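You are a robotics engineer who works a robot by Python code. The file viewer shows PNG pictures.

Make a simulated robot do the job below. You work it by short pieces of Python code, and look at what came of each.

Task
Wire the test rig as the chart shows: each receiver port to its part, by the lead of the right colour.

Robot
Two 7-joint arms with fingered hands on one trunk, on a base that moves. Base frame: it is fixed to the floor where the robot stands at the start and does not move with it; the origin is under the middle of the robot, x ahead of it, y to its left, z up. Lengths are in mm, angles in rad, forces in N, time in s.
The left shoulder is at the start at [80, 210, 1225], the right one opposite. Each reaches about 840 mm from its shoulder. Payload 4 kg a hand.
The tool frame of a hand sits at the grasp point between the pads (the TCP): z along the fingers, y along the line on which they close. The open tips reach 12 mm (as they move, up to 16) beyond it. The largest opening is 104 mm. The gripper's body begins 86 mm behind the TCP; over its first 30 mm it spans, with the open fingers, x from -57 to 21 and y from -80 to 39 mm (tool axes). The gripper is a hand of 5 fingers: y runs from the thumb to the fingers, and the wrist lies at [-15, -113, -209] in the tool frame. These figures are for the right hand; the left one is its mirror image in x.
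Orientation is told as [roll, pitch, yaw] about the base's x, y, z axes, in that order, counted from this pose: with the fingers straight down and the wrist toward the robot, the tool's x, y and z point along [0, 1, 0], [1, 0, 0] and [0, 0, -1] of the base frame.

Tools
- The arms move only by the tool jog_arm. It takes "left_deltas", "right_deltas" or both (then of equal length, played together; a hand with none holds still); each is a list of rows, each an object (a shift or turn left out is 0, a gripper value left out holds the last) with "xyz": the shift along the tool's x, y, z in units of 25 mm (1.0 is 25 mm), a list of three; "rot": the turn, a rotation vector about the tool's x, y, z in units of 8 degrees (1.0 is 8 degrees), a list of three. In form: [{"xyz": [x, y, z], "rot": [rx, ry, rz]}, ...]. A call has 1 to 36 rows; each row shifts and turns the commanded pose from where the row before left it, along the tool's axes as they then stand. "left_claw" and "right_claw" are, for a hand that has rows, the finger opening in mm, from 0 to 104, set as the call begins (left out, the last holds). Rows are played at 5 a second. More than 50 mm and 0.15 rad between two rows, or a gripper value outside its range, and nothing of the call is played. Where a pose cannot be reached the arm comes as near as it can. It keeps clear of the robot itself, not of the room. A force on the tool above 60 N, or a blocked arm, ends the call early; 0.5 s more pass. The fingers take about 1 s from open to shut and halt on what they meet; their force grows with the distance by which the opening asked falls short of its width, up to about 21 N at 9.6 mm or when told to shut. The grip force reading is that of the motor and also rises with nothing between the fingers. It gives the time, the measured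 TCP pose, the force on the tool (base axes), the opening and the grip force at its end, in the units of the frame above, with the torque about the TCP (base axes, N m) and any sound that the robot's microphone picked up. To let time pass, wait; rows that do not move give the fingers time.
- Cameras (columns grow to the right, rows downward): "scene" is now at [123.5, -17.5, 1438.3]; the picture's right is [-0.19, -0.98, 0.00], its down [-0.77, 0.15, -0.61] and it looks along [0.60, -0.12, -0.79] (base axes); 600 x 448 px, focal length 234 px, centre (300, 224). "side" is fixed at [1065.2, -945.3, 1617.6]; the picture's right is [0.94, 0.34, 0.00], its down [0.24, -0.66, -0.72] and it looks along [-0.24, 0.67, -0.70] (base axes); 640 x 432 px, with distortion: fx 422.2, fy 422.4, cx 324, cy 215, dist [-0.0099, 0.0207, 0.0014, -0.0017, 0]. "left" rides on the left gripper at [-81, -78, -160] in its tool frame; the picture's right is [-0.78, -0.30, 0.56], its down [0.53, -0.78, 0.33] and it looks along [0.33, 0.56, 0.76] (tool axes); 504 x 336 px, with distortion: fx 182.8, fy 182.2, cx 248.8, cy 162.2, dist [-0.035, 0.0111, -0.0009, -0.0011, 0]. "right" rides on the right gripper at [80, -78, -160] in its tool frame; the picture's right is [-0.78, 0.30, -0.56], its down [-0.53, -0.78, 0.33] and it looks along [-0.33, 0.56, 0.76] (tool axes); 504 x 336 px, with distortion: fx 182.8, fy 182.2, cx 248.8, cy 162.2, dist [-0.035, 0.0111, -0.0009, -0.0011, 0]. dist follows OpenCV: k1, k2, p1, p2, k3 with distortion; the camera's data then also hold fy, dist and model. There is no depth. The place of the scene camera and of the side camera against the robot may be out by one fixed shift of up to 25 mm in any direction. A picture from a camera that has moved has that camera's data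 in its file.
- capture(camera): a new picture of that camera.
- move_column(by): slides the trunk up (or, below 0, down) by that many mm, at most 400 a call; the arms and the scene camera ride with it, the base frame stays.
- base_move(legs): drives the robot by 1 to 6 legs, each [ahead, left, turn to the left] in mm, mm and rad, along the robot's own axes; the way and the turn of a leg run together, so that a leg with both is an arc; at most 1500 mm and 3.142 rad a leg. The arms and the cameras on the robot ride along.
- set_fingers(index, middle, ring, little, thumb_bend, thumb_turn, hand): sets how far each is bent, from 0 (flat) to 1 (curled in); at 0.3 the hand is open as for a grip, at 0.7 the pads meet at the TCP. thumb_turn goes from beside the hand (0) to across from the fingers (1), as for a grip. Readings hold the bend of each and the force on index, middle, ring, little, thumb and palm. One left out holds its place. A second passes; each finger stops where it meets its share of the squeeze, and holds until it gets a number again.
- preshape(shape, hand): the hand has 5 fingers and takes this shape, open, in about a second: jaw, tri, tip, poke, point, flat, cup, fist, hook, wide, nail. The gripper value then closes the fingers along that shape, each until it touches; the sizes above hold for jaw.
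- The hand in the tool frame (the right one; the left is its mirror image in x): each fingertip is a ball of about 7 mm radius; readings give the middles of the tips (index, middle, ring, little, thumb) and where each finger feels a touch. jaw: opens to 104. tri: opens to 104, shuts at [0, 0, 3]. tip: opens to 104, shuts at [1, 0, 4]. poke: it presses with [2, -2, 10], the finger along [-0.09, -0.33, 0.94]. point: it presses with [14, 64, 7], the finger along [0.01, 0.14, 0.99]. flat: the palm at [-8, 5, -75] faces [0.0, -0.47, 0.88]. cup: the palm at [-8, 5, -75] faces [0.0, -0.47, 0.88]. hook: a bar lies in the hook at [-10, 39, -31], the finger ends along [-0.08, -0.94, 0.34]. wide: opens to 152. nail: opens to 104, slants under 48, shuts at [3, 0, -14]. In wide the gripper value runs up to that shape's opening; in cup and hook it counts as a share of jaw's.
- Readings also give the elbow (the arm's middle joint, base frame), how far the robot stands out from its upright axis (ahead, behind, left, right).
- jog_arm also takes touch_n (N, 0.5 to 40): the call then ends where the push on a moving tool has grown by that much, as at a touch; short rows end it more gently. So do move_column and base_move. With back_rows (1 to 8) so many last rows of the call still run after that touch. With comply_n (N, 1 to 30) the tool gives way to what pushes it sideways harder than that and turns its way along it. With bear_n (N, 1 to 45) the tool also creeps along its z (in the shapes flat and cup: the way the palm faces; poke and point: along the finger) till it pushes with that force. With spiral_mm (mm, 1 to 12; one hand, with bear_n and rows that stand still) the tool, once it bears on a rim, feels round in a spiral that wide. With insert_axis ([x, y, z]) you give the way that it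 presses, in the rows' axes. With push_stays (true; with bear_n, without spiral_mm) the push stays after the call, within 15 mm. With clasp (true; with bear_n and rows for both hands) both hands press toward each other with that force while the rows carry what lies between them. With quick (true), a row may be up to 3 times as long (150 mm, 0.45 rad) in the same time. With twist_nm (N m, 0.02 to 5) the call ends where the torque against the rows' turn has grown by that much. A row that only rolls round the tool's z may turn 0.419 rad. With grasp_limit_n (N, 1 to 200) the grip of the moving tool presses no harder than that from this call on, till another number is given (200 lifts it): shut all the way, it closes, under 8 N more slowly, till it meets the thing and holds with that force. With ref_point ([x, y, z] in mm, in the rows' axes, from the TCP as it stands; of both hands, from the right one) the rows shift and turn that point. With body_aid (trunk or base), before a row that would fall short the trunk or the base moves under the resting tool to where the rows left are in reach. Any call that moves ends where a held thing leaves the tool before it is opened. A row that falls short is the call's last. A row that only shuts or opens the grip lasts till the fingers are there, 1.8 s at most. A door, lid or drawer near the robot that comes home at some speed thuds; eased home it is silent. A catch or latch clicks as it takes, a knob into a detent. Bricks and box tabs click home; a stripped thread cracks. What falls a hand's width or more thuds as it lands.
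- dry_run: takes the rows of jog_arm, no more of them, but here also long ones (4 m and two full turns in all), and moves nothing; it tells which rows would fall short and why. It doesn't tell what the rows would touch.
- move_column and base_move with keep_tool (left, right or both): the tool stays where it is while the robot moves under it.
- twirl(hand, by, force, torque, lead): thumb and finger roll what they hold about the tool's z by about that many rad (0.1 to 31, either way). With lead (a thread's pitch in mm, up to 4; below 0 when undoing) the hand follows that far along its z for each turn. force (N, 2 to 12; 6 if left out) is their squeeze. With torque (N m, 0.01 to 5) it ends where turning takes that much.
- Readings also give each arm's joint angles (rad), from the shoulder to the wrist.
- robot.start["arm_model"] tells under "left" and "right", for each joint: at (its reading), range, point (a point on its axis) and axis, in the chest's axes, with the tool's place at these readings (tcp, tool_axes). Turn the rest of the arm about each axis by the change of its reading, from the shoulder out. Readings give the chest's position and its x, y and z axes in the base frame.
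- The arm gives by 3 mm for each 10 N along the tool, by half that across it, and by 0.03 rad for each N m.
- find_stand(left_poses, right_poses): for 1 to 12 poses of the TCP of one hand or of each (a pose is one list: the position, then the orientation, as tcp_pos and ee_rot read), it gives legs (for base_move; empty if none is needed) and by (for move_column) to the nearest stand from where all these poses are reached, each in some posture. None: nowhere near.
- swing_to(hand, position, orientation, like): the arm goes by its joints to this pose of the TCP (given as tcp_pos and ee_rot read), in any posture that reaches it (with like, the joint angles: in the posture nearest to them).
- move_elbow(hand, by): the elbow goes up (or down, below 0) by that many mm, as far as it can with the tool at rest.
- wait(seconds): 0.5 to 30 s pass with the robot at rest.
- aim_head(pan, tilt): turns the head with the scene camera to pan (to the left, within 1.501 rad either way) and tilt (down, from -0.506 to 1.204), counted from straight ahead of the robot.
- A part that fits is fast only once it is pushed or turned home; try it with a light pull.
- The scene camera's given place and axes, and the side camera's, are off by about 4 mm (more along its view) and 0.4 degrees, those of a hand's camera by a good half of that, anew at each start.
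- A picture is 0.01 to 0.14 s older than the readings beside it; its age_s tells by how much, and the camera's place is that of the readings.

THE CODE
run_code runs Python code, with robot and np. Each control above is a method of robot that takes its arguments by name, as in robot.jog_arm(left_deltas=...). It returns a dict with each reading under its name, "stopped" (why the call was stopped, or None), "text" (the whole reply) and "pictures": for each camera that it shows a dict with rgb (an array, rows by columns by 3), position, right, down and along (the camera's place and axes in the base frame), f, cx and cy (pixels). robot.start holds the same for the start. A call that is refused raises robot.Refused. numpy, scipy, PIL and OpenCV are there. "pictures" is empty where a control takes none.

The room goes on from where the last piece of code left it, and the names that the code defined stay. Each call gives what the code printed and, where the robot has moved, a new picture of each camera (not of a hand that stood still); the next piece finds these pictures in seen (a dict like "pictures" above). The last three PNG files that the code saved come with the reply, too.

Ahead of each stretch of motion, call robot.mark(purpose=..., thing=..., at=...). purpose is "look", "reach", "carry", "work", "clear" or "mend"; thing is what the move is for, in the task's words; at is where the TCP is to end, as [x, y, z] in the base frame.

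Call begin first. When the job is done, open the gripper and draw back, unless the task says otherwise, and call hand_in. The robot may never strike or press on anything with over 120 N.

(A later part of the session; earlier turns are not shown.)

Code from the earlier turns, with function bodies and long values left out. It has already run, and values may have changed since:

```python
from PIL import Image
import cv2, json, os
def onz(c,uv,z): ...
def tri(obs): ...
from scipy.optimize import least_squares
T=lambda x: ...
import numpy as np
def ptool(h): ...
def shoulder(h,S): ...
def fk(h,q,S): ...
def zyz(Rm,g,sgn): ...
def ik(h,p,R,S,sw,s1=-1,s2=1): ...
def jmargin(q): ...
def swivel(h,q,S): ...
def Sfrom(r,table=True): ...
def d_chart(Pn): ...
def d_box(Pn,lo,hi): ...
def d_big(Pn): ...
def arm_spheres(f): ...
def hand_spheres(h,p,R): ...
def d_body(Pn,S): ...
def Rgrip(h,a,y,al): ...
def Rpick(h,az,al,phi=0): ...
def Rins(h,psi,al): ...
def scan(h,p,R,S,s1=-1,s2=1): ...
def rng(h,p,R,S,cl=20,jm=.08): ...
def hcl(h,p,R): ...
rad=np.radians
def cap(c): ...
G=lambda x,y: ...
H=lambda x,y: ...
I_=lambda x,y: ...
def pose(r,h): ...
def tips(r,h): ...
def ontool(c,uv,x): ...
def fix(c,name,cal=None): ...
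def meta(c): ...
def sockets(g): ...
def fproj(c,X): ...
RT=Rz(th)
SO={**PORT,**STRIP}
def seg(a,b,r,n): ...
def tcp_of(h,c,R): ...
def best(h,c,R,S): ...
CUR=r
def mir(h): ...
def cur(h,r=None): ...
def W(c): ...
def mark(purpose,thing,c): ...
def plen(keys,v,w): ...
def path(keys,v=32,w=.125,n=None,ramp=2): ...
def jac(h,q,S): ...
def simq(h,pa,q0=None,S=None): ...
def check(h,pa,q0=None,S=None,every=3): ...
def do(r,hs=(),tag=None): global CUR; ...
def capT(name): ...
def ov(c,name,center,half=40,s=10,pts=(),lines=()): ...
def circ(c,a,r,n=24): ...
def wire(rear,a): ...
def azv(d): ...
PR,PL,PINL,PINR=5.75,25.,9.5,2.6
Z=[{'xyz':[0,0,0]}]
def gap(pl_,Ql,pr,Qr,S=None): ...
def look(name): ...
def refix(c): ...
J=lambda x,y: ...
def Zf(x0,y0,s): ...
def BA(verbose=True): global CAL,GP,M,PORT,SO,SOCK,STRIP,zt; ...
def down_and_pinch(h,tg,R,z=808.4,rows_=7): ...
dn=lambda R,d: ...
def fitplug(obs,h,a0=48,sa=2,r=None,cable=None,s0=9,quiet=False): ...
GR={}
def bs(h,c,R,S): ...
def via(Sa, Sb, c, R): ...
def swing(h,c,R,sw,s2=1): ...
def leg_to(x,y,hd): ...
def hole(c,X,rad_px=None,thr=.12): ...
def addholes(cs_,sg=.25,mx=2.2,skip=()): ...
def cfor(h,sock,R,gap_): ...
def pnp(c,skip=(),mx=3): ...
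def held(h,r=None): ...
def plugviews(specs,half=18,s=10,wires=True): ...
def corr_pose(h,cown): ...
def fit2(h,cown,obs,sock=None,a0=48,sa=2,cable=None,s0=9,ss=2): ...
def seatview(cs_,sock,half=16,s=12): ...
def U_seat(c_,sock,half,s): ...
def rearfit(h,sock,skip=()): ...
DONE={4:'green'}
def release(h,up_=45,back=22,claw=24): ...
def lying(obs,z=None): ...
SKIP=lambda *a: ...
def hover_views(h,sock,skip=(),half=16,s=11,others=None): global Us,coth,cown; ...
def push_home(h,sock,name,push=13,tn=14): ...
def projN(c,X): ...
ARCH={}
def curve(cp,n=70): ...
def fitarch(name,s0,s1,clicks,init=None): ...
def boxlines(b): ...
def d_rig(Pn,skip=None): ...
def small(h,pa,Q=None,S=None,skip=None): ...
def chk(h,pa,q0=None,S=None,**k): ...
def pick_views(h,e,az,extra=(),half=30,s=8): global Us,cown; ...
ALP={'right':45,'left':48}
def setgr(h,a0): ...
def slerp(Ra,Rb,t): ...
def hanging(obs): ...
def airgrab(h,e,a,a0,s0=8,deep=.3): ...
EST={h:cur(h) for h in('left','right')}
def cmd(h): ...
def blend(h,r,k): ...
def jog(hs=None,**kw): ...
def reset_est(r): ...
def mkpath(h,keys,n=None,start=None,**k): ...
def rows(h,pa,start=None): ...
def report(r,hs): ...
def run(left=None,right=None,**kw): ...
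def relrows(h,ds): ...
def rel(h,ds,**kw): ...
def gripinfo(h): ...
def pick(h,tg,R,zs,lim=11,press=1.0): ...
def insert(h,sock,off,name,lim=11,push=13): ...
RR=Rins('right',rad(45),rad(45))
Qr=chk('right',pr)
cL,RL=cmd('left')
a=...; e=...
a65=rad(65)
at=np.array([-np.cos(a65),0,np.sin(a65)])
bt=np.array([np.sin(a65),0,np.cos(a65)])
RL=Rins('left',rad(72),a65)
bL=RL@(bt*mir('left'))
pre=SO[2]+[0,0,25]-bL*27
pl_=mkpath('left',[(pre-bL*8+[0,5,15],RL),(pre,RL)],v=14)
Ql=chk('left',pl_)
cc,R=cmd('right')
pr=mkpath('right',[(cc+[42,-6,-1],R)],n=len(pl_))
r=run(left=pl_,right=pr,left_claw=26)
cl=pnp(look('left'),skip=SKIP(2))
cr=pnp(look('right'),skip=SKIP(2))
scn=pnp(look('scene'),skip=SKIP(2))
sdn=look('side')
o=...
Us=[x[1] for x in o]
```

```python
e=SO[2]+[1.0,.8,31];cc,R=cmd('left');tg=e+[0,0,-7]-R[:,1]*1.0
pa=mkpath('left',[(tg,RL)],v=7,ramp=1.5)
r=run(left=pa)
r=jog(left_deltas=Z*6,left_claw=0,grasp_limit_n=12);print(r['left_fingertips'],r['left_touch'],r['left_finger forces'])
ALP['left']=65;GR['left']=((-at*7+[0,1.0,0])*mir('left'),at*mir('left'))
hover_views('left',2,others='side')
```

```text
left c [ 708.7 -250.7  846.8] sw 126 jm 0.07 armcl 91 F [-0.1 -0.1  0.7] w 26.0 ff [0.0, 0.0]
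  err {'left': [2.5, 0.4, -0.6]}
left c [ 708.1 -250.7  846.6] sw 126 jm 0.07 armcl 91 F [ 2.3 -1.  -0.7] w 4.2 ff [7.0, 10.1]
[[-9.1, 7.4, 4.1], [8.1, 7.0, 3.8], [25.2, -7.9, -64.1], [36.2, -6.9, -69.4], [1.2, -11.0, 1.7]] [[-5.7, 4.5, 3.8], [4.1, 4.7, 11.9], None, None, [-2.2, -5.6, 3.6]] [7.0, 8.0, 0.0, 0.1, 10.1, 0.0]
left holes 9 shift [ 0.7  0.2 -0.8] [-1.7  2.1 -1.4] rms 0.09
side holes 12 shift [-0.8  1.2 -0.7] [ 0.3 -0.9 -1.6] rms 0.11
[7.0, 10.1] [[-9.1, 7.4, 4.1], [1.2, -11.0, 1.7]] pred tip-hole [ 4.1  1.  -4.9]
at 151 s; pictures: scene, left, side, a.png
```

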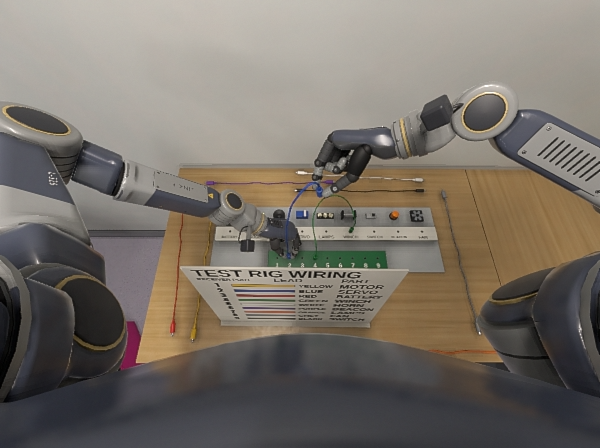

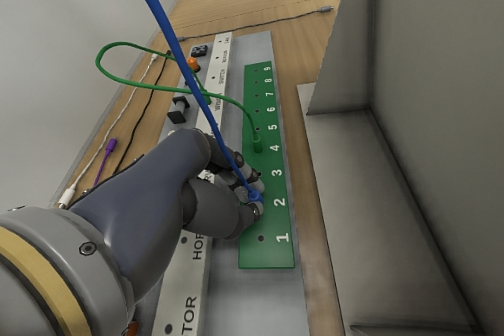

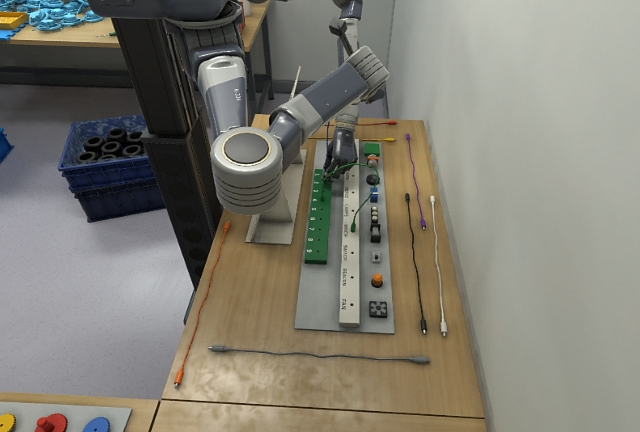

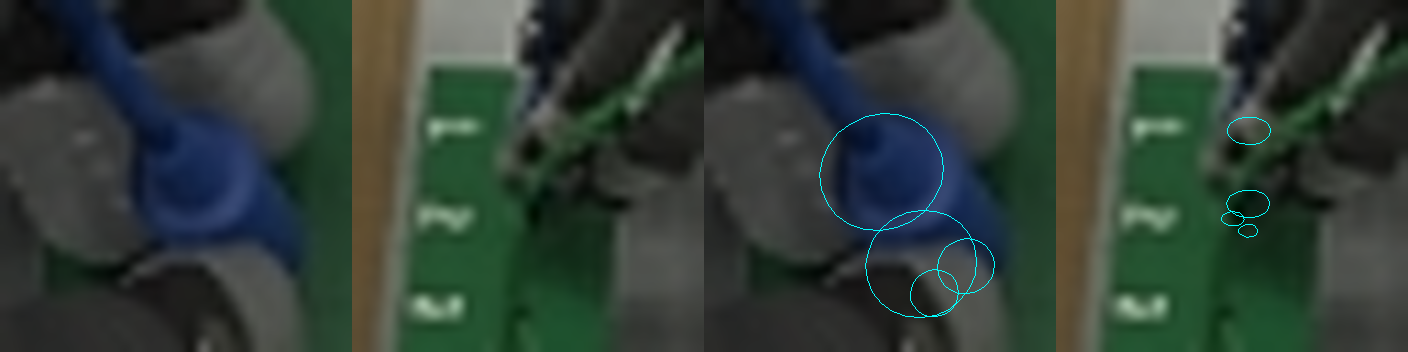

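```python
mark('work','blue lead into port 2',SO[2]+[0,0,14])
r=rel('left',[[-1.2,-.3,-.3]]*3+[[0,0,-1]]*11+[[0,0,0]]*2,touch_n=16)
print(r['left_finger forces'])
if 'snap' in r['text']: DONE[2]='blue'
cl=pnp(look('left'),skip=SKIP(2));Image.fromarray(seatview([cl,look('side')],2,16,11)).save('a.png')
```

```text
left c [ 706.9 -253.6  837.2] sw 125 jm 0.07 armcl 88 F [ 4.9 -0.2  7.7] w 4.3 ff [7.7, 11.6]
NOTE ['heard: snap']
[7.7, 10.5, 0.0, 0.0, 11.6, 0.0]
left holes 9 shift [ 0.   0.9 -0.8] [-0.2  0.3 -4. ] rms 0.08
at 155 s; pictures: scene, left, side, a.png
```

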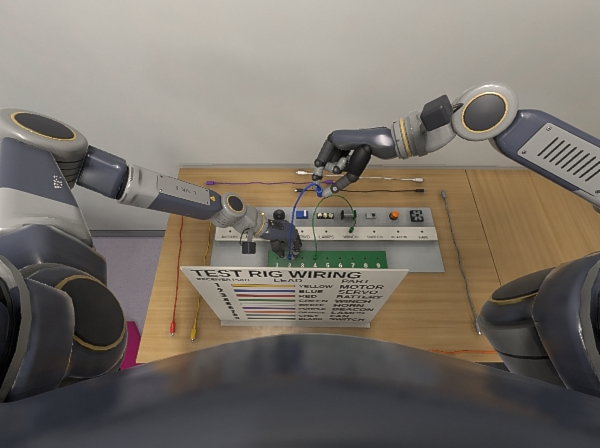

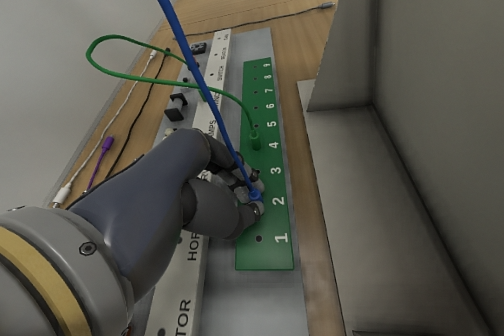

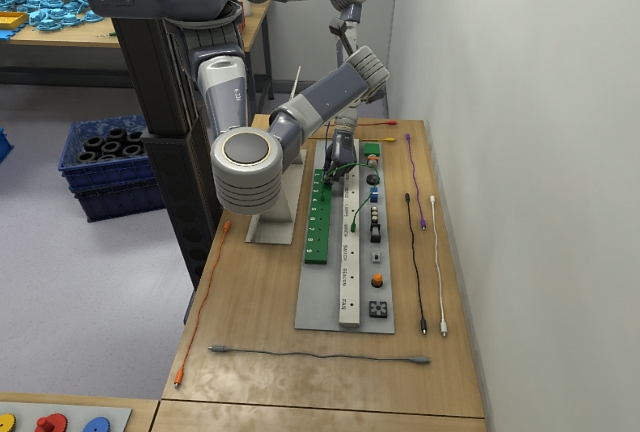

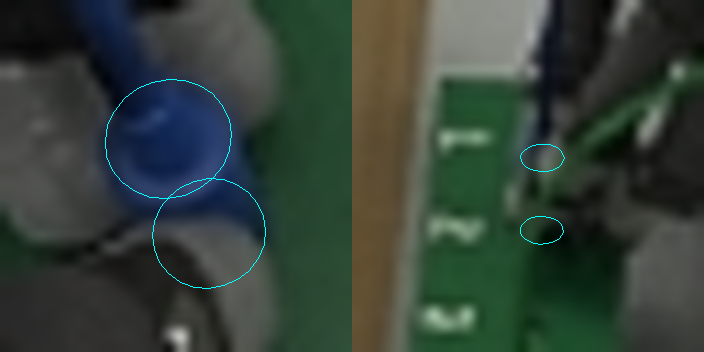

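```python
def bvec(h,R=None):
    a_=rad(ALP[h]);b=(cmd(h)[1] if R is None else R)@(np.array([np.sin(a_),0,np.cos(a_)])*mir(h));b[2]=0;return b/np.linalg.norm(b)
cc,R=cmd('left');b=bvec('left');RL=Rins('left',rad(45),rad(58))
pl_=[(cc+[0,0,1],R)]*2+mkpath('left',[(cc-b*22+[0,0,10],R),(cc-b*45+[0,40,45],R),([770,-120,905],RL)],v=20);Ql=chk('left',pl_)
mark('clear','blue lead',[770,-120,905])
r=run(left=pl_,left_claw=26)
cr=look('right');scn=look('scene');gripinfo('right')
im,Us=plugviews([(cr,'right'),(scn,'right')],16,11);im2,_=plugviews([(cr,'right'),(scn,'right')],16,11,False)
Image.fromarray(np.hstack([im2,im])).save('a.png')
```

```text
left n 13 armcl 88 handcl 26 jm 0.07 err 0.0 sw [125, 124, 122, 116, 107] qend [ 1.08  1.44 -2.45  1.63 -0.27  0.48  1.88]
  rig 8@0 table 41 {}
left c [ 771.4 -118.5  903.8] sw 108 jm 0.1 armcl 137 F [-0.5  0.7  0.8] w 27.6 ff [0.1, 0.0]
  err {'left': [1.4, 1.5, -1.2]}
  tips [[1.3, 8.5, 4.2], [-0.1, -12.8, 2.0]] touch [[2.0, 3.5, 4.6], [1.7, -7.5, 4.3]]
at 160 s; pictures: scene, left, side, a.png
```

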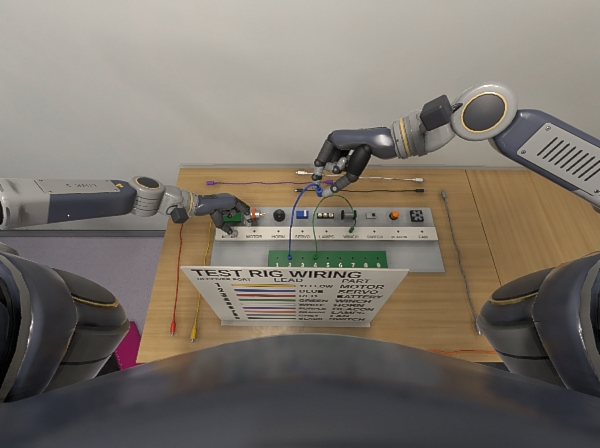

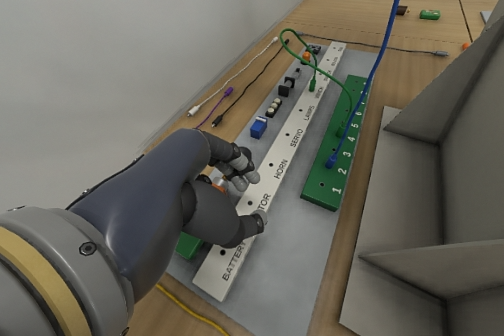

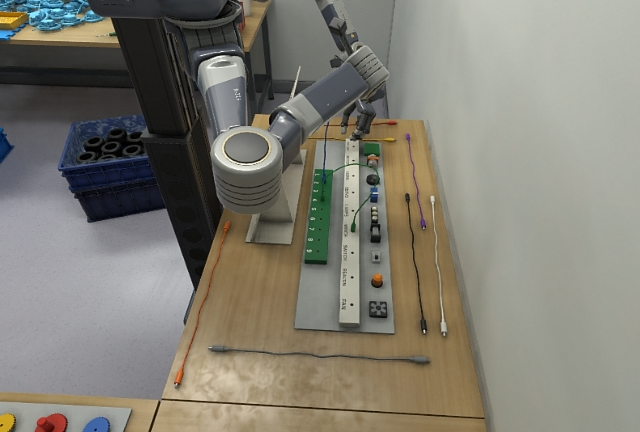

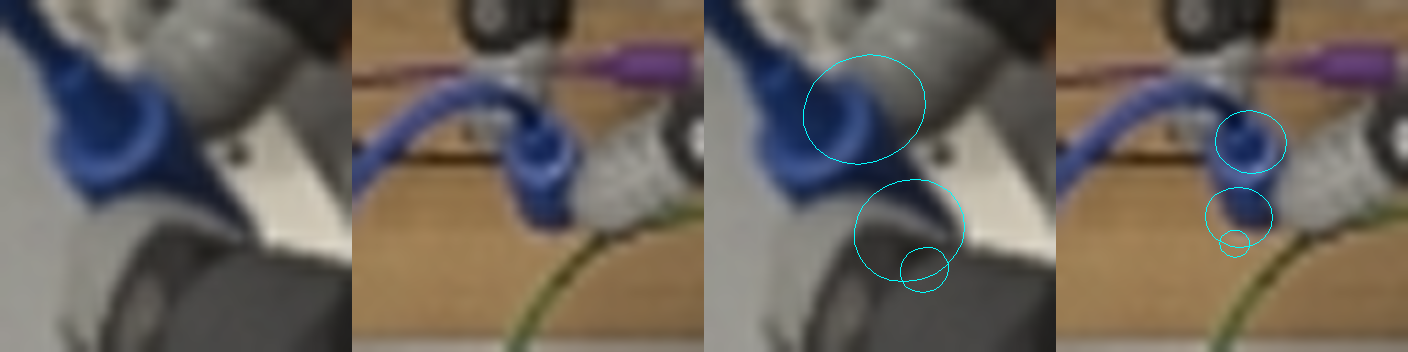

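```python
cr['name']='right'
e,a=fit2('right',cr,[(cr,Us[0](112,132),0,.3),(scn,Us[1](188,150),0,.8)],None,cable=Us[0](52,52),a0=38,sa=8,s0=7)
def boff(h):
    e,a=GR[h];m=mir(h);e,a=e*m,a*m;b=np.array([a[2],0,-a[0]]);return round(float(e@b),1)
print(boff('right'))
```

```text
right alpha 34.1 ay 2.3 s 6.5 rear(tool) [ 9.1 -3.6  4.8] a [ 0.16 -0.1  -0.98] tip-hole  res [ 0.6 -1.  -0.6  2.6 -0.1 -2.2 -0.3 -0.5  0.9]
5.9
at 160 s; pictures: none, as the robot has not moved
```

```python
def cmask(c,col):
    hsv=cv2.cvtColor(c['rgb'],cv2.COLOR_RGB2HSV).astype(float);Hh,Sa,V=hsv[...,0]*2,hsv[...,1]/255,hsv[...,2]/255
    rg={'blue':(205,245,.42),'green':(110,160,.4),'red':(345,375,.5),'yellow':(42,56,.62),'purple':(262,305,.35),'orange':(12,27,.65)}[col]
    return (((Hh>rg[0])&(Hh<rg[1]))|((Hh+360>rg[0])&(Hh+360<rg[1])))&(Sa>rg[2])&(V>.1)
def cable_at(cs_,col,z,x0,R_=40):
    dts=[]
    for c in cs_:
        m=cmask(c,col).astype(np.uint8);dts.append(cv2.GaussianBlur(cv2.distanceTransform(1-m,cv2.DIST_L2,5)-cv2.distanceTransform(m,cv2.DIST_L2,5),(0,0),.7))
    g=np.mgrid[-R_:R_:.5,-R_:R_:.5].reshape(2,-1).T+x0[:2];X=np.c_[g,np.full(len(g),z)];cost=0;parts=[]
    from scipy.ndimage import map_coordinates
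    for c,d in zip(cs_,dts):
        uv=projN(c,X);v=map_coordinates(d,[uv[:,1],uv[:,0]],order=1,cval=5);parts.append(v);cost=cost+np.minimum(v,5)
    i=np.argmin(cost);return X[i],[round(float(p[i]),1) for p in parts]
cl=pnp(look('left'),skip=SKIP());scn=pnp(look('scene'),skip=SKIP());sdn=look('side');cr=look('right')
for z in(940,970,1000,1030): print(cable_at([cl,scn,cr,sdn],'blue',z,np.array([712,-255]),30))
```

```text
left holes 13 shift [ 1.   1.  -0.3] [ 0.8  0.1 -0.1] rms 0.48
scene holes 14 shift [-0.4  0.9 -0. ] [-0.1 -1.  -0.9] rms 0.06
(array([ 704.5, -285. ,  940. ]), [-1.1, 13.0, 2.1, 18.1])
(array([ 706.5, -285. ,  970. ]), [-0.9, 15.8, 4.3, 27.1])
(array([ 708.5, -283.5, 1000. ]), [-1.5, 19.1, 10.0, 37.0])
(array([ 715.5, -234. , 1030. ]), [-1.6, 23.8, 3.2, 57.7])
at 160 s; pictures: none, as the robot has not moved
```

```python
X=np.array([712,-255,1000.]);Ls=[[X+[0,0,-60],X+[0,0,60]]]
o=[ov(c_,None,X,hf,s_,pts=[X,X+[0,0,-50],X+[0,0,50]]) for c_,hf,s_ in((cl,64,3),(scn,24,8),(cr,32,6),(sdn,32,6))];Us=[x[1] for x in o]
Image.fromarray(np.hstack([x[0] for x in o])).save('a.png')
print(cv2.cvtColor(scn['rgb'][235:236,287:294],cv2.COLOR_RGB2HSV).tolist())
```

```text
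[[[18, 30, 210], [17, 25, 216], [5, 19, 147], [0, 24, 84], [14, 22, 223], [18, 32, 206], [18, 33, 201]]]
at 160 s; pictures: a.png
```

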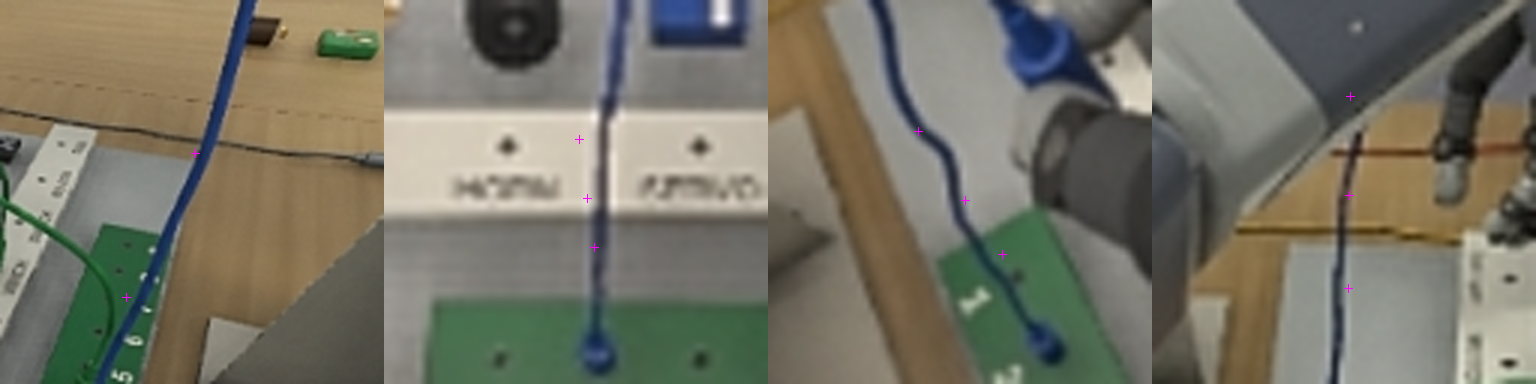

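```python
RL=Rins('left',rad(60),a65);ALP['left']=65;bL=bvec('left',RL);tgc=np.array([712.5,-259.5,1015])
pre=tgc-bL*25
pl_=mkpath('left',[(pre-bL*25+[0,15,-15],RL),(pre,RL)],v=25);Ql=chk('left',pl_)
print(gap(pl_+[(tgc,RL)],np.vstack([Ql,Ql[-1:]]),[cur('right')],[np.array(CUR['right_joint angles'])]))
mark('mend','blue lead',tgc)
r=run(left=pl_,left_claw=22)
cl=look('left');scn=look('scene');sdn=look('side');cr=look('right')
o=[ov(c_,None,tgc,hf,s_,pts=[tgc,tgc+[0,0,20],tgc-[0,0,20]]+list(T(tips(CUR,'left'))[[0,1,4]])) for c_,hf,s_ in((cl,38,5),(scn,19,10),(cr,38,5),(sdn,19,10))];Us=[x[1] for x in o]
Image.fromarray(np.hstack([x[0] for x in o])).save('a.png')
```

```text
left n 10 armcl 122 handcl 80 jm 0.11 err 0.0 sw [109, 120, 128, 132] qend [ 0.65  1.84 -2.34  2.03 -0.18  0.18  2.13]
  rig 82@0 table 114 {}
48
left c [ 734.3 -247.1 1015. ] sw 128 jm 0.27 armcl 127 F [-0.   0.2  0. ] w 22.9 ff [0.0, 0.0]
  err {'left': [0.2, -0.1, 0.0]}
at 162 s; pictures: scene, left, side, a.png
```

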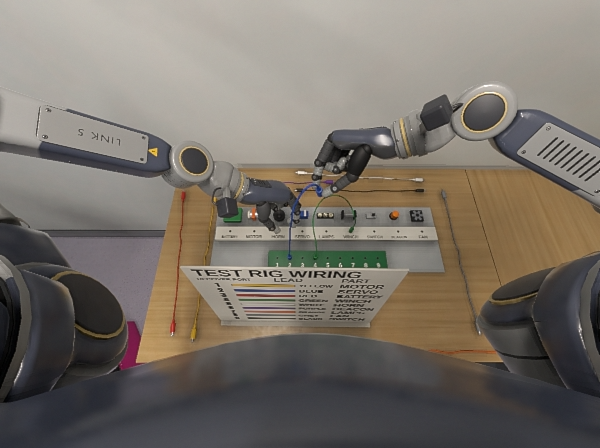

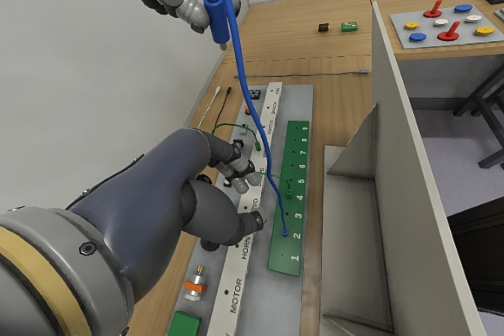

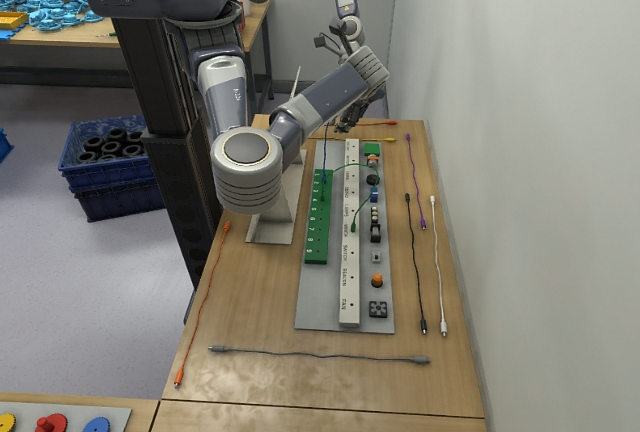

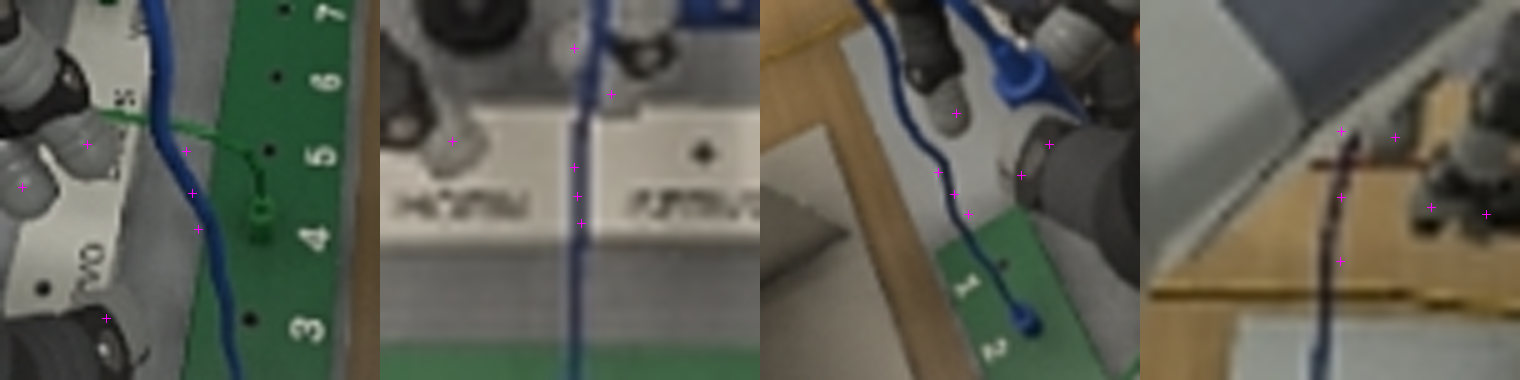

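```python
r=run(left=mkpath('left',[(tgc+bL*.8+[0,-.7,0],RL)],v=7,ramp=1.5))
r=jog(left_deltas=Z*7,left_claw=0,grasp_limit_n=12);print(r['left_fingertips'],r['left_touch'],r['left_finger forces'])
cl=look('left');cr=look('right')
Image.fromarray(np.hstack([ov(c_,None,tgc,hf,s_)[0] for c_,hf,s_ in((cl,24,8),(cr,24,8))])).save('a.png')
RL2=Rins('left',rad(25),a65);RR=Rins('right',rad(50),rad(48))
pr=mkpath('right',[([775,-320,1060],RR),([752,-292,950],RR),([740,-275,885],RR)],v=22);Qr=chk('right',pr)
pl_=mkpath('left',[([750,-215,1003],RL2)],n=8);Ql=chk('left',pl_);print(gap(pl_,Ql,pr,Qr))
```

```text
left c [ 710.6 -261.2 1015.1] sw 132 jm 0.22 armcl 109 F [ 0.2  0.  -0.1] w 22.9 ff [0.0, 0.0]
  err {'left': [-1.2, -0.6, 0.1]}
left c [ 710.5 -261.3 1015.2] sw 132 jm 0.22 armcl 109 F [-0.2 -0.8 -0.8] w 0.2 ff [0.1, 0.0]
Traceback (most recent call last):
  File "code82", line 3, in <module>
    r=jog(left_deltas=Z*7,left_claw=0,grasp_limit_n=12);print(r['left_fingertips'],r['left_touch'],r['left_finger forces'])
                                                                                   ~^^^^^^^^^^^^^^
KeyError: 'left_touch'
at 167 s; pictures: scene, left, side
```

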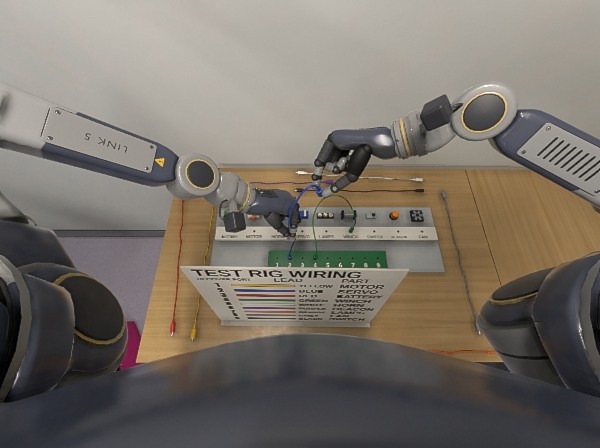

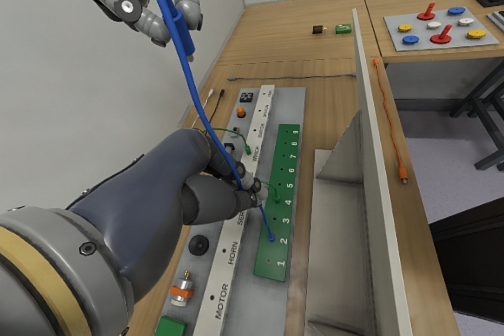

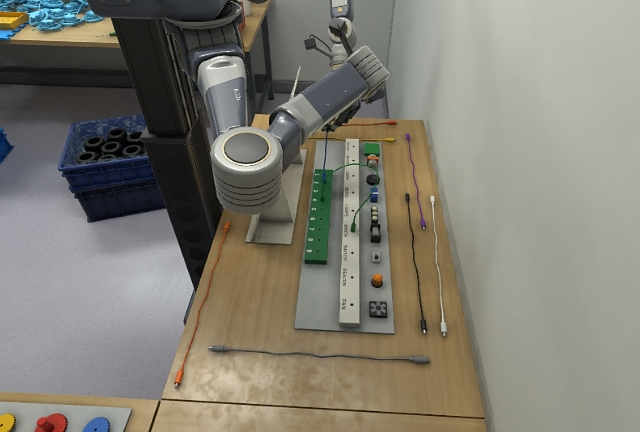

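```python
print(CUR['left_fingertips'],CUR['left_bend'],CUR['left_finger forces'],CUR['left_finger_force'])
cl=look('left');cr=look('right');scn=look('scene')
Image.fromarray(np.hstack([ov(c_,None,tgc,hf,s_)[0] for c_,hf,s_ in((cl,30,8),(cr,30,8),(scn,20,12))])).save('a.png')
```

```text
[[-10.9, -0.3, 3.2], [8.0, -1.0, 4.7], [25.3, -5.8, -64.2], [35.2, -6.7, -68.9], [-0.8, -1.9, 4.2]] [0.7, 0.72, 1.0, 1.0, 0.7, 1.0] [0.1, 0.0, 0.0, 0.1, 0.0, 0.0] 11.9
at 167 s; pictures: a.png
```

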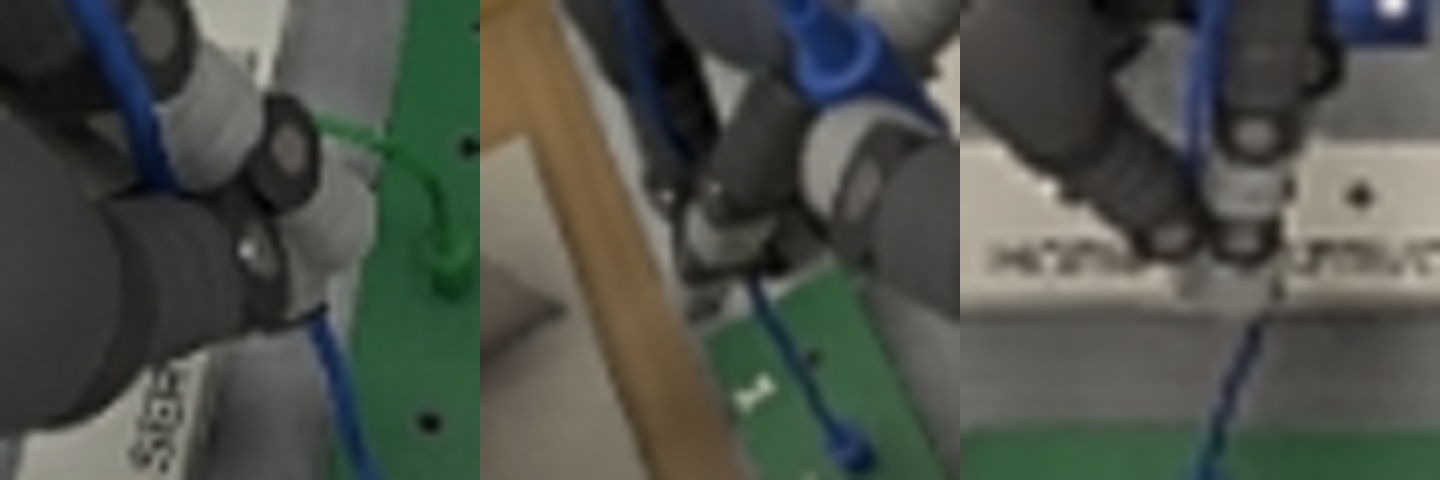

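```python
def gripinfo(h): print('  tips',np.array(CUR[h+'_fingertips'])[[0,1,4]].tolist(),'touch',CUR.get(h+'_touch'),CUR[h+'_finger forces'])
RL2=Rins('left',rad(25),a65);RR=Rins('right',rad(45),rad(48))
pr=mkpath('right',[([780,-325,1070],RR),([762,-298,970],RR),([745,-268,890],RR)],v=22);Qr=chk('right',pr)
pl_=mkpath('left',[([750,-212,1005],RL2)],n=8);Ql=chk('left',pl_);print(gap(pl_,Ql,pr,Qr))
R3=Rins('right',rad(45),a65);p3=[(np.array([740,-250,870.]),R3)];print(gap(pl_[-1:],Ql[-1:],p3,simq('right',p3*4,Qr[-1])[-1:]),hcl('right',tcp_of('right',*p3[0]),R3))
```

```text
right n 15 armcl 63 handcl 76 jm 0.45 err 0.0 sw [80, 79, 79, 78, 78] qend [ 1.01  0.85 -2.11  1.61  1.7  -0.53 -0.23]
  rig 59@14 table 84 {'green': '-12@13'}
left n 8 armcl 59 handcl 65 jm 0.07 err 0.0 sw [132, 132, 132] qend [ 0.77  1.81 -2.5   2.25 -0.35 -0.42  2.57]
  rig 169@2 table 210 {}
47
42 32.55981083996694
at 167 s; pictures: none, as the robot has not moved
```

```python
RL2=Rins('left',rad(35),a65);pl_=mkpath('left',[([750,-215,1005],RL2)],n=8)
mark('mend','blue lead',[745,-268,890])
r=run(left=pl_,right=pr)
ALP['right']=48;cc,R=cmd('right');b=bvec('right');R3=Rins('right',rad(45),a65)
pa=[(cc,R)]*3+mkpath('right',[(cc-b*28+[0,0,3],R3)],v=10,w=.08)
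r=run(right=pa,right_claw=28)
r=do(robot.preshape(shape='tri',hand='right'));ALP['right']=65
cl=look('left');cr=look('right');scn=look('scene');sdn=look('side');X=np.array([742,-255,880.])
o=[ov(c_,None,X,hf,s_,pts=[X]) for c_,hf,s_ in((cl,38,5),(cr,48,4),(scn,24,8),(sdn,24,8))];Us=[x[1] for x in o]
Image.fromarray(np.hstack([x[0][:380] for x in o])).save('a.png')
```

```text
left c [ 721.4 -249.7 1012. ] sw 132 jm 0.19 armcl 101 F [ 0.2 -0.1  0.3] w 0.2 ff [0.0, 0.0]
right c [ 770.7 -324.1 1111.9] sw 80 jm 0.57 armcl 180 F [ 0.7  1.4 -0.5] w 9.2 ff [3.7, 3.5]
NOTE ["left hand out of reach, approached as far as the arm can: row 3 (row 3: the arm would meet the robot's body"]
  err {'left': [-28.6, -34.7, 7.0], 'right': [25.7, -56.1, 221.9]}
right c [ 790.9 -344.1 1114.6] sw 91 jm 0.48 armcl 187 F [-0.3  0.2  0.5] w 27.6 ff [0.0, 0.0]
  err {'right': [0.4, -0.1, -0.2]}
at 172 s; pictures: scene, right, left, side, a.png
```

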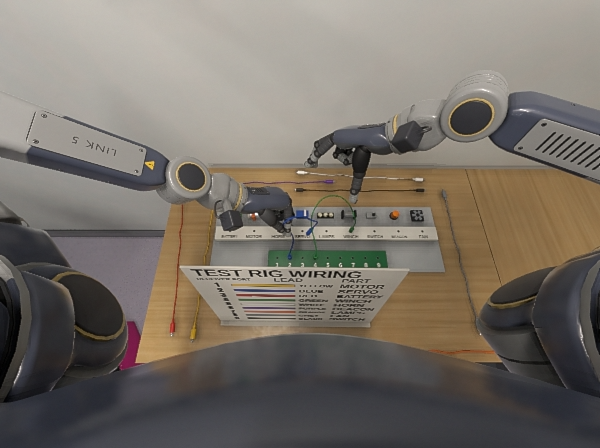

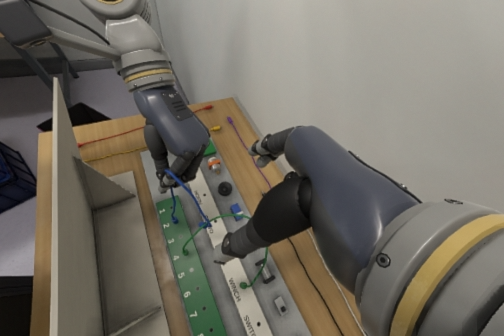

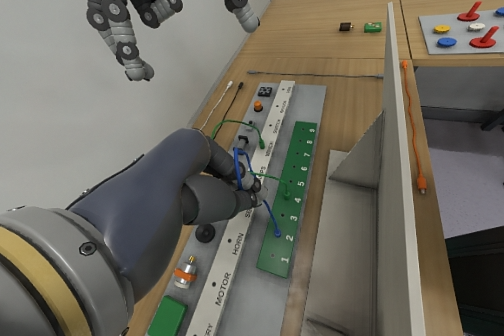

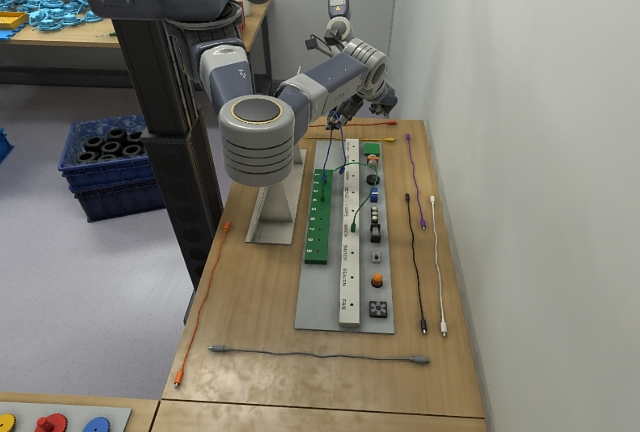

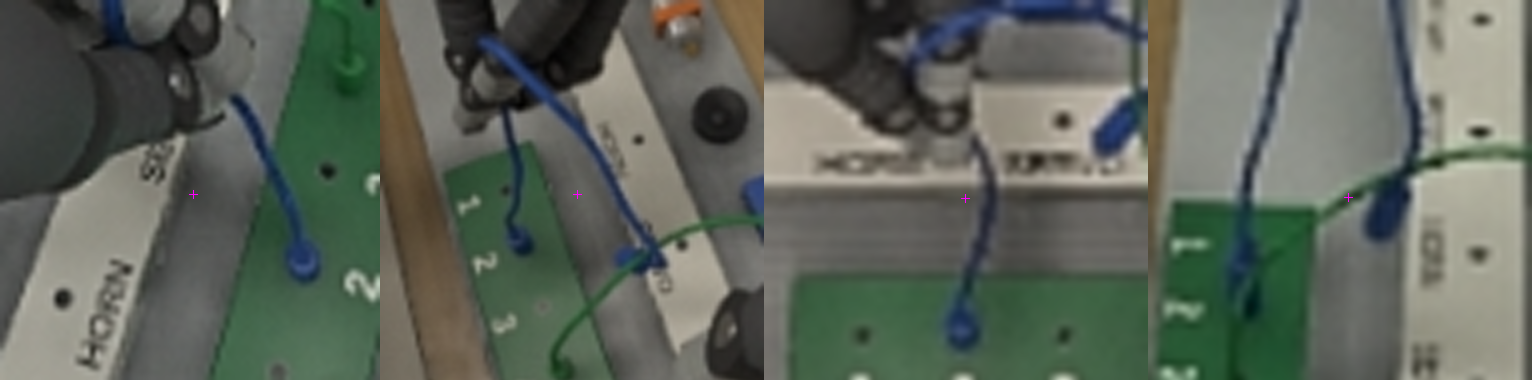

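```python
class Halt(Exception): pass
_run=run
def run(left=None,right=None,ok_stop=False,**kw):
    r=_run(left=left,right=right,**kw)
    if (r['stopped'] or 'out of reach' in r['text']) and not ok_stop: raise Halt(r['stopped'])
    return r
print(CUR['left_joint angles'])
cl=look('left');cr=look('right');scn=look('scene');sdn=look('side');X=np.array([755,-300,915.])
o=[ov(c_,None,X,hf,s_,pts=[X]) for c_,hf,s_ in((cl,38,5),(cr,38,5),(scn,24,8),(sdn,24,8))];Us=[x[1] for x in o]
Image.fromarray(np.hstack([x[0][:380] for x in o])).save('a.png')
```

```text
[0.668, 1.836, -2.368, 2.135, -0.478, 0.002, 2.485]
at 172 s; pictures: a.png
```

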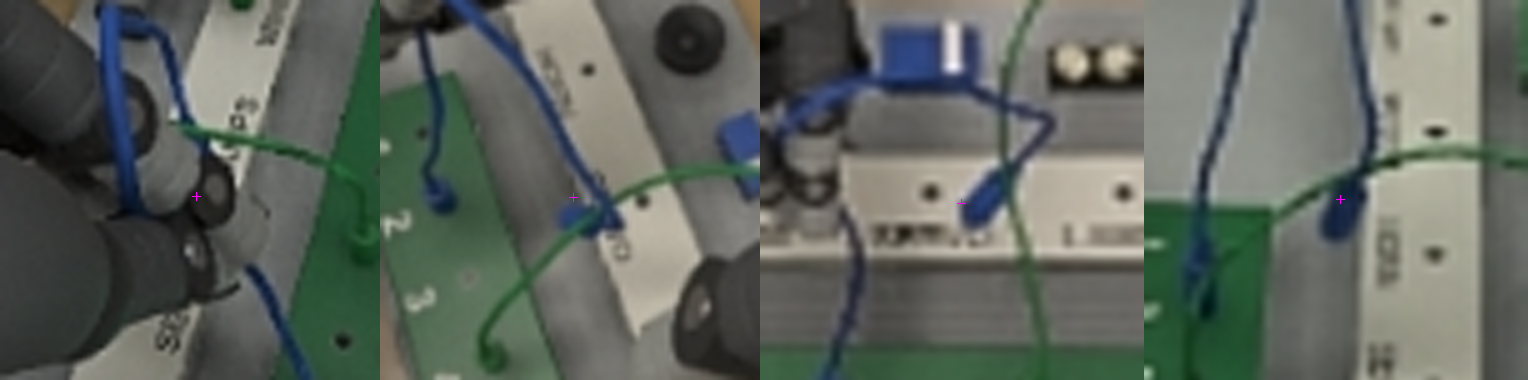

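```python
def hanging(obs,quiet=False):
    def un(x):
        a=np.array([x[3],x[4],-1.]);return x[:3],a/np.linalg.norm(a)
    def res(x):
        e,a=un(x);o=[]
        for c,u0,u1,sg in obs:
            if u0 is not None: o+=list((fproj(c,RT@e)-u0)/sg)
            if u1 is not None: o+=list((fproj(c,RT@(e+a*PL))-u1)/sg)
        return np.array(o+[x[3]/1.,x[4]/1.])
    s=least_squares(res,np.r_[T(tri([(c,u0) for c,u0,u1,sg in obs if u0 is not None])[0]),0,0]);e,a=un(s.x)
    print('rear',e.round(1),'a',a.round(3),'res',s.fun.round(1));return e,a
e,a=hanging([(cr,Us[1](222,218),Us[1](192,218),.6),(scn,Us[2](238,190),Us[2](212,215),.5),(sdn,Us[3](204,185),Us[3](191,228),.5)])
print('kink',T(tri([(cr,Us[1](238,222)),(scn,Us[2](292,123)),(sdn,Us[3](228,135))])[0]))
for z in(920,940,960): print(z,T(onz(cr,Us[1](222,212),z)),T(onz(scn,Us[2](245,102),z)),T(onz(cl,Us[0](190,128),z)))
Image.fromarray(np.hstack([ov(c_,None,e,hf,s_,lines=[ARCH['green']])[0] for c_,hf,s_ in((cl,32,7),(cr,28,8),(scn,16,14))])).save('a.png')
```

```text
rear [ 758.3 -313.5  929.2] a [-0.21  0.35 -0.91] res [-3.  -0.7  0.5 -0.8  1.1 -2.5  0.6  0.5  0.5  1.6 -0.5  0.  -0.2  0.4]
kink [ 763.98 -327.62  963.99]
920 [ 762.62 -311.37  920.  ] [ 790.54 -315.41  920.  ] [ 763.67 -321.98  920.  ]
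940 [ 760.92 -316.1   940.  ] [ 782.2  -314.27  940.  ] [ 756.93 -312.35  940.  ]
960 [ 759.23 -320.83  960.  ] [ 773.86 -313.14  960.  ] [ 750.2  -302.72  960.  ]
at 172 s; pictures: a.png
```

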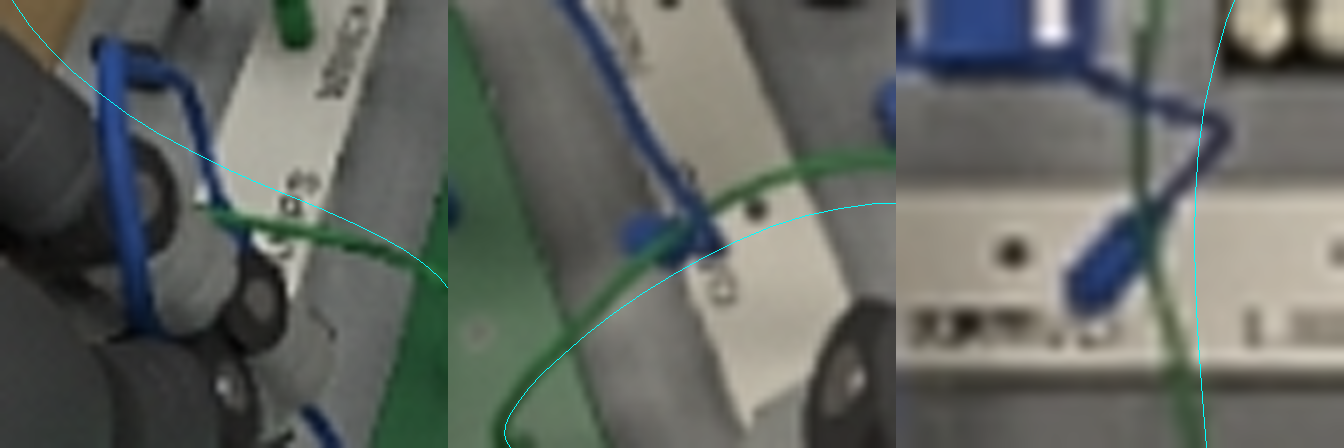

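```python
r=do(robot.move_elbow(hand='left',by=-110),['left']);print(r['left_joint angles'])
EST['left']=cur('left');cc,R=cmd('left');RL2=Rins('left',rad(50),a65)
pl_=mkpath('left',[(cc+[4,8,30],R),([742,-205,1030],RL2),([748,-195,995],RL2)],v=12);Ql=chk('left',pl_);print(Ql[:,1].max())
r=run(left=pl_)
r=do(robot.wait(seconds=1.0))
cl=look('left');cr=look('right');scn=look('scene');sdn=look('side');X=np.array([775,-250,910.])
o=[ov(c_,None,X,hf,s_,pts=[X]) for c_,hf,s_ in((cl,38,5),(cr,38,5),(scn,24,8),(sdn,24,8))];Us=[x[1] for x in o]
Image.fromarray(np.hstack([x[0][:380] for x in o])).save('a.png')
```

```text
left c [ 721.2 -249.8 1012. ] sw 132 jm 0.2 armcl 100 F [ 0.6  0.3 -0.1] w 0.2 ff [0.0, 0.0]
NOTE ['left hand out of reach, approached as far as the arm can: row 1']
[0.668, 1.836, -2.368, 2.135, -0.478, 0.002, 2.485]
left n 12 armcl 104 handcl 77 jm 0.21 err 0.0 sw [131, 127, 123, 121] qend [ 0.91  1.74 -2.34  2.03 -0.54  0.18  2.37]
  rig 163@11 table 200 {}
1.9244264798296533
left c [ 721.2 -249.8 1012. ] sw 132 jm 0.2 armcl 100 F [-0.8 -0.2  0.9] w 0.2 ff [0.1, 0.1]
NOTE ["left hand out of reach, approached as far as the arm can: row 1 (row 1: the arm would meet the robot's body"]
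  err {'left': [-26.8, -54.8, 17.0]}
Traceback (most recent call last):
  File "code88", line 5, in <module>
    r=run(left=pl_)
  File "code86", line 6, in run
    if (r['stopped'] or 'out of reach' in r['text']) and not ok_stop: raise Halt(r['stopped'])
                                                                      ^^^^^^^^^^^^^^^^^^^^^^^^
Halt: None
at 173 s; pictures: scene, side
```

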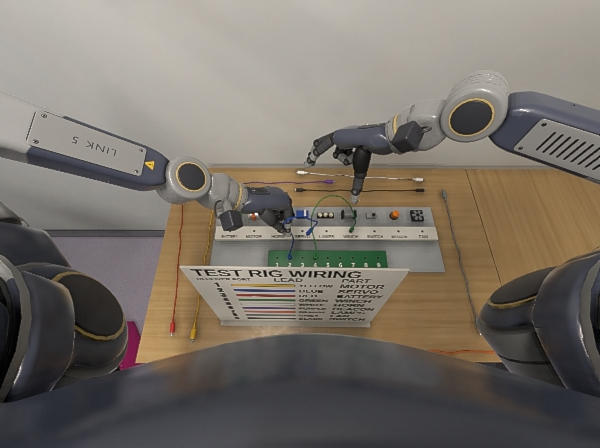

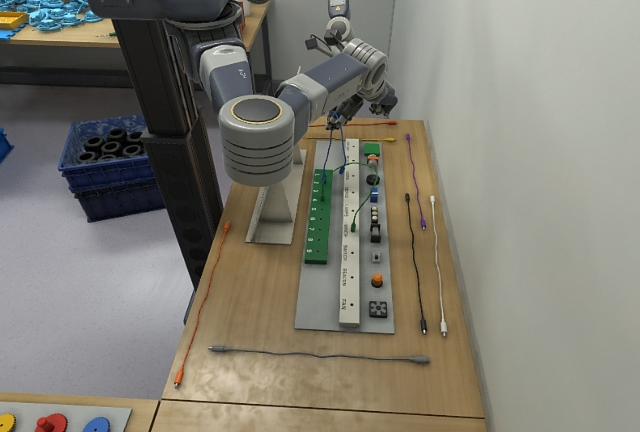

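```python
def column(by,**k):
    r=do(robot.move_column(by=by,**k),['left','right']);reset_est(r);print('trunk',Sfrom(r)[0].round(1));return r
r=column(32)
cc,R=cmd('left')
for ps in(55,62):
    RL2=Rins('left',rad(ps),a65)
    pl_=mkpath('left',[(cc+[14,25,-8],RL2),([748,-200,1022],RL2),([752,-190,990],RL2)],v=12);Ql=chk('left',pl_);print(Ql[:,1].round(2),Ql[:,5].round(2))
cl=look('left');cr=look('right');scn=look('scene');sdn=look('side');X=np.array([760,-300,970.])
o=[ov(c_,None,X,hf,s_,pts=[X]) for c_,hf,s_ in((cl,38,5),(cr,38,5),(scn,24,8),(sdn,24,8))];Us=[x[1] for x in o]
Image.fromarray(np.hstack([x[0][:380] for x in o])).save('a.png')
```

```text
left c [ 722.  -250.4 1043.8] sw 132 jm 0.2 armcl 123 F [0.4 0.8 0.3] w 0.2 ff [0.0, 0.0]
right c [ 792.7 -345.  1146.7] sw 91 jm 0.48 armcl 206 F [0.3 0.1 0.6] w 96.5 ff [0.1, 0.0]
NOTE ['heard: pop']
trunk [ 436.1 -285.2 1353.3]
left n 10 armcl 123 handcl 80 jm 0.21 err 0.0 sw [131, 124, 118, 116] qend [ 0.91  1.59 -2.35  1.9  -0.66  0.28  2.33]
  rig 161@9 table 195 {}
[1.82 1.8  1.78 1.75 1.73 1.7  1.67 1.64 1.6  1.59] [0.03 0.08 0.13 0.18 0.23 0.26 0.28 0.28 0.28 0.28]
left n 10 armcl 128 handcl 80 jm 0.22 err 0.0 sw [130, 122, 117, 115] qend [ 0.89  1.58 -2.31  1.84 -0.66  0.41  2.26]
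  rig 159@9 table 195 {}
[1.82 1.78 1.75 1.72 1.7  1.68 1.65 1.62 1.59 1.58] [0.05 0.16 0.27 0.32 0.37 0.4  0.41 0.41 0.41 0.41]
at 178 s; pictures: scene, right, left, side, a.png
```

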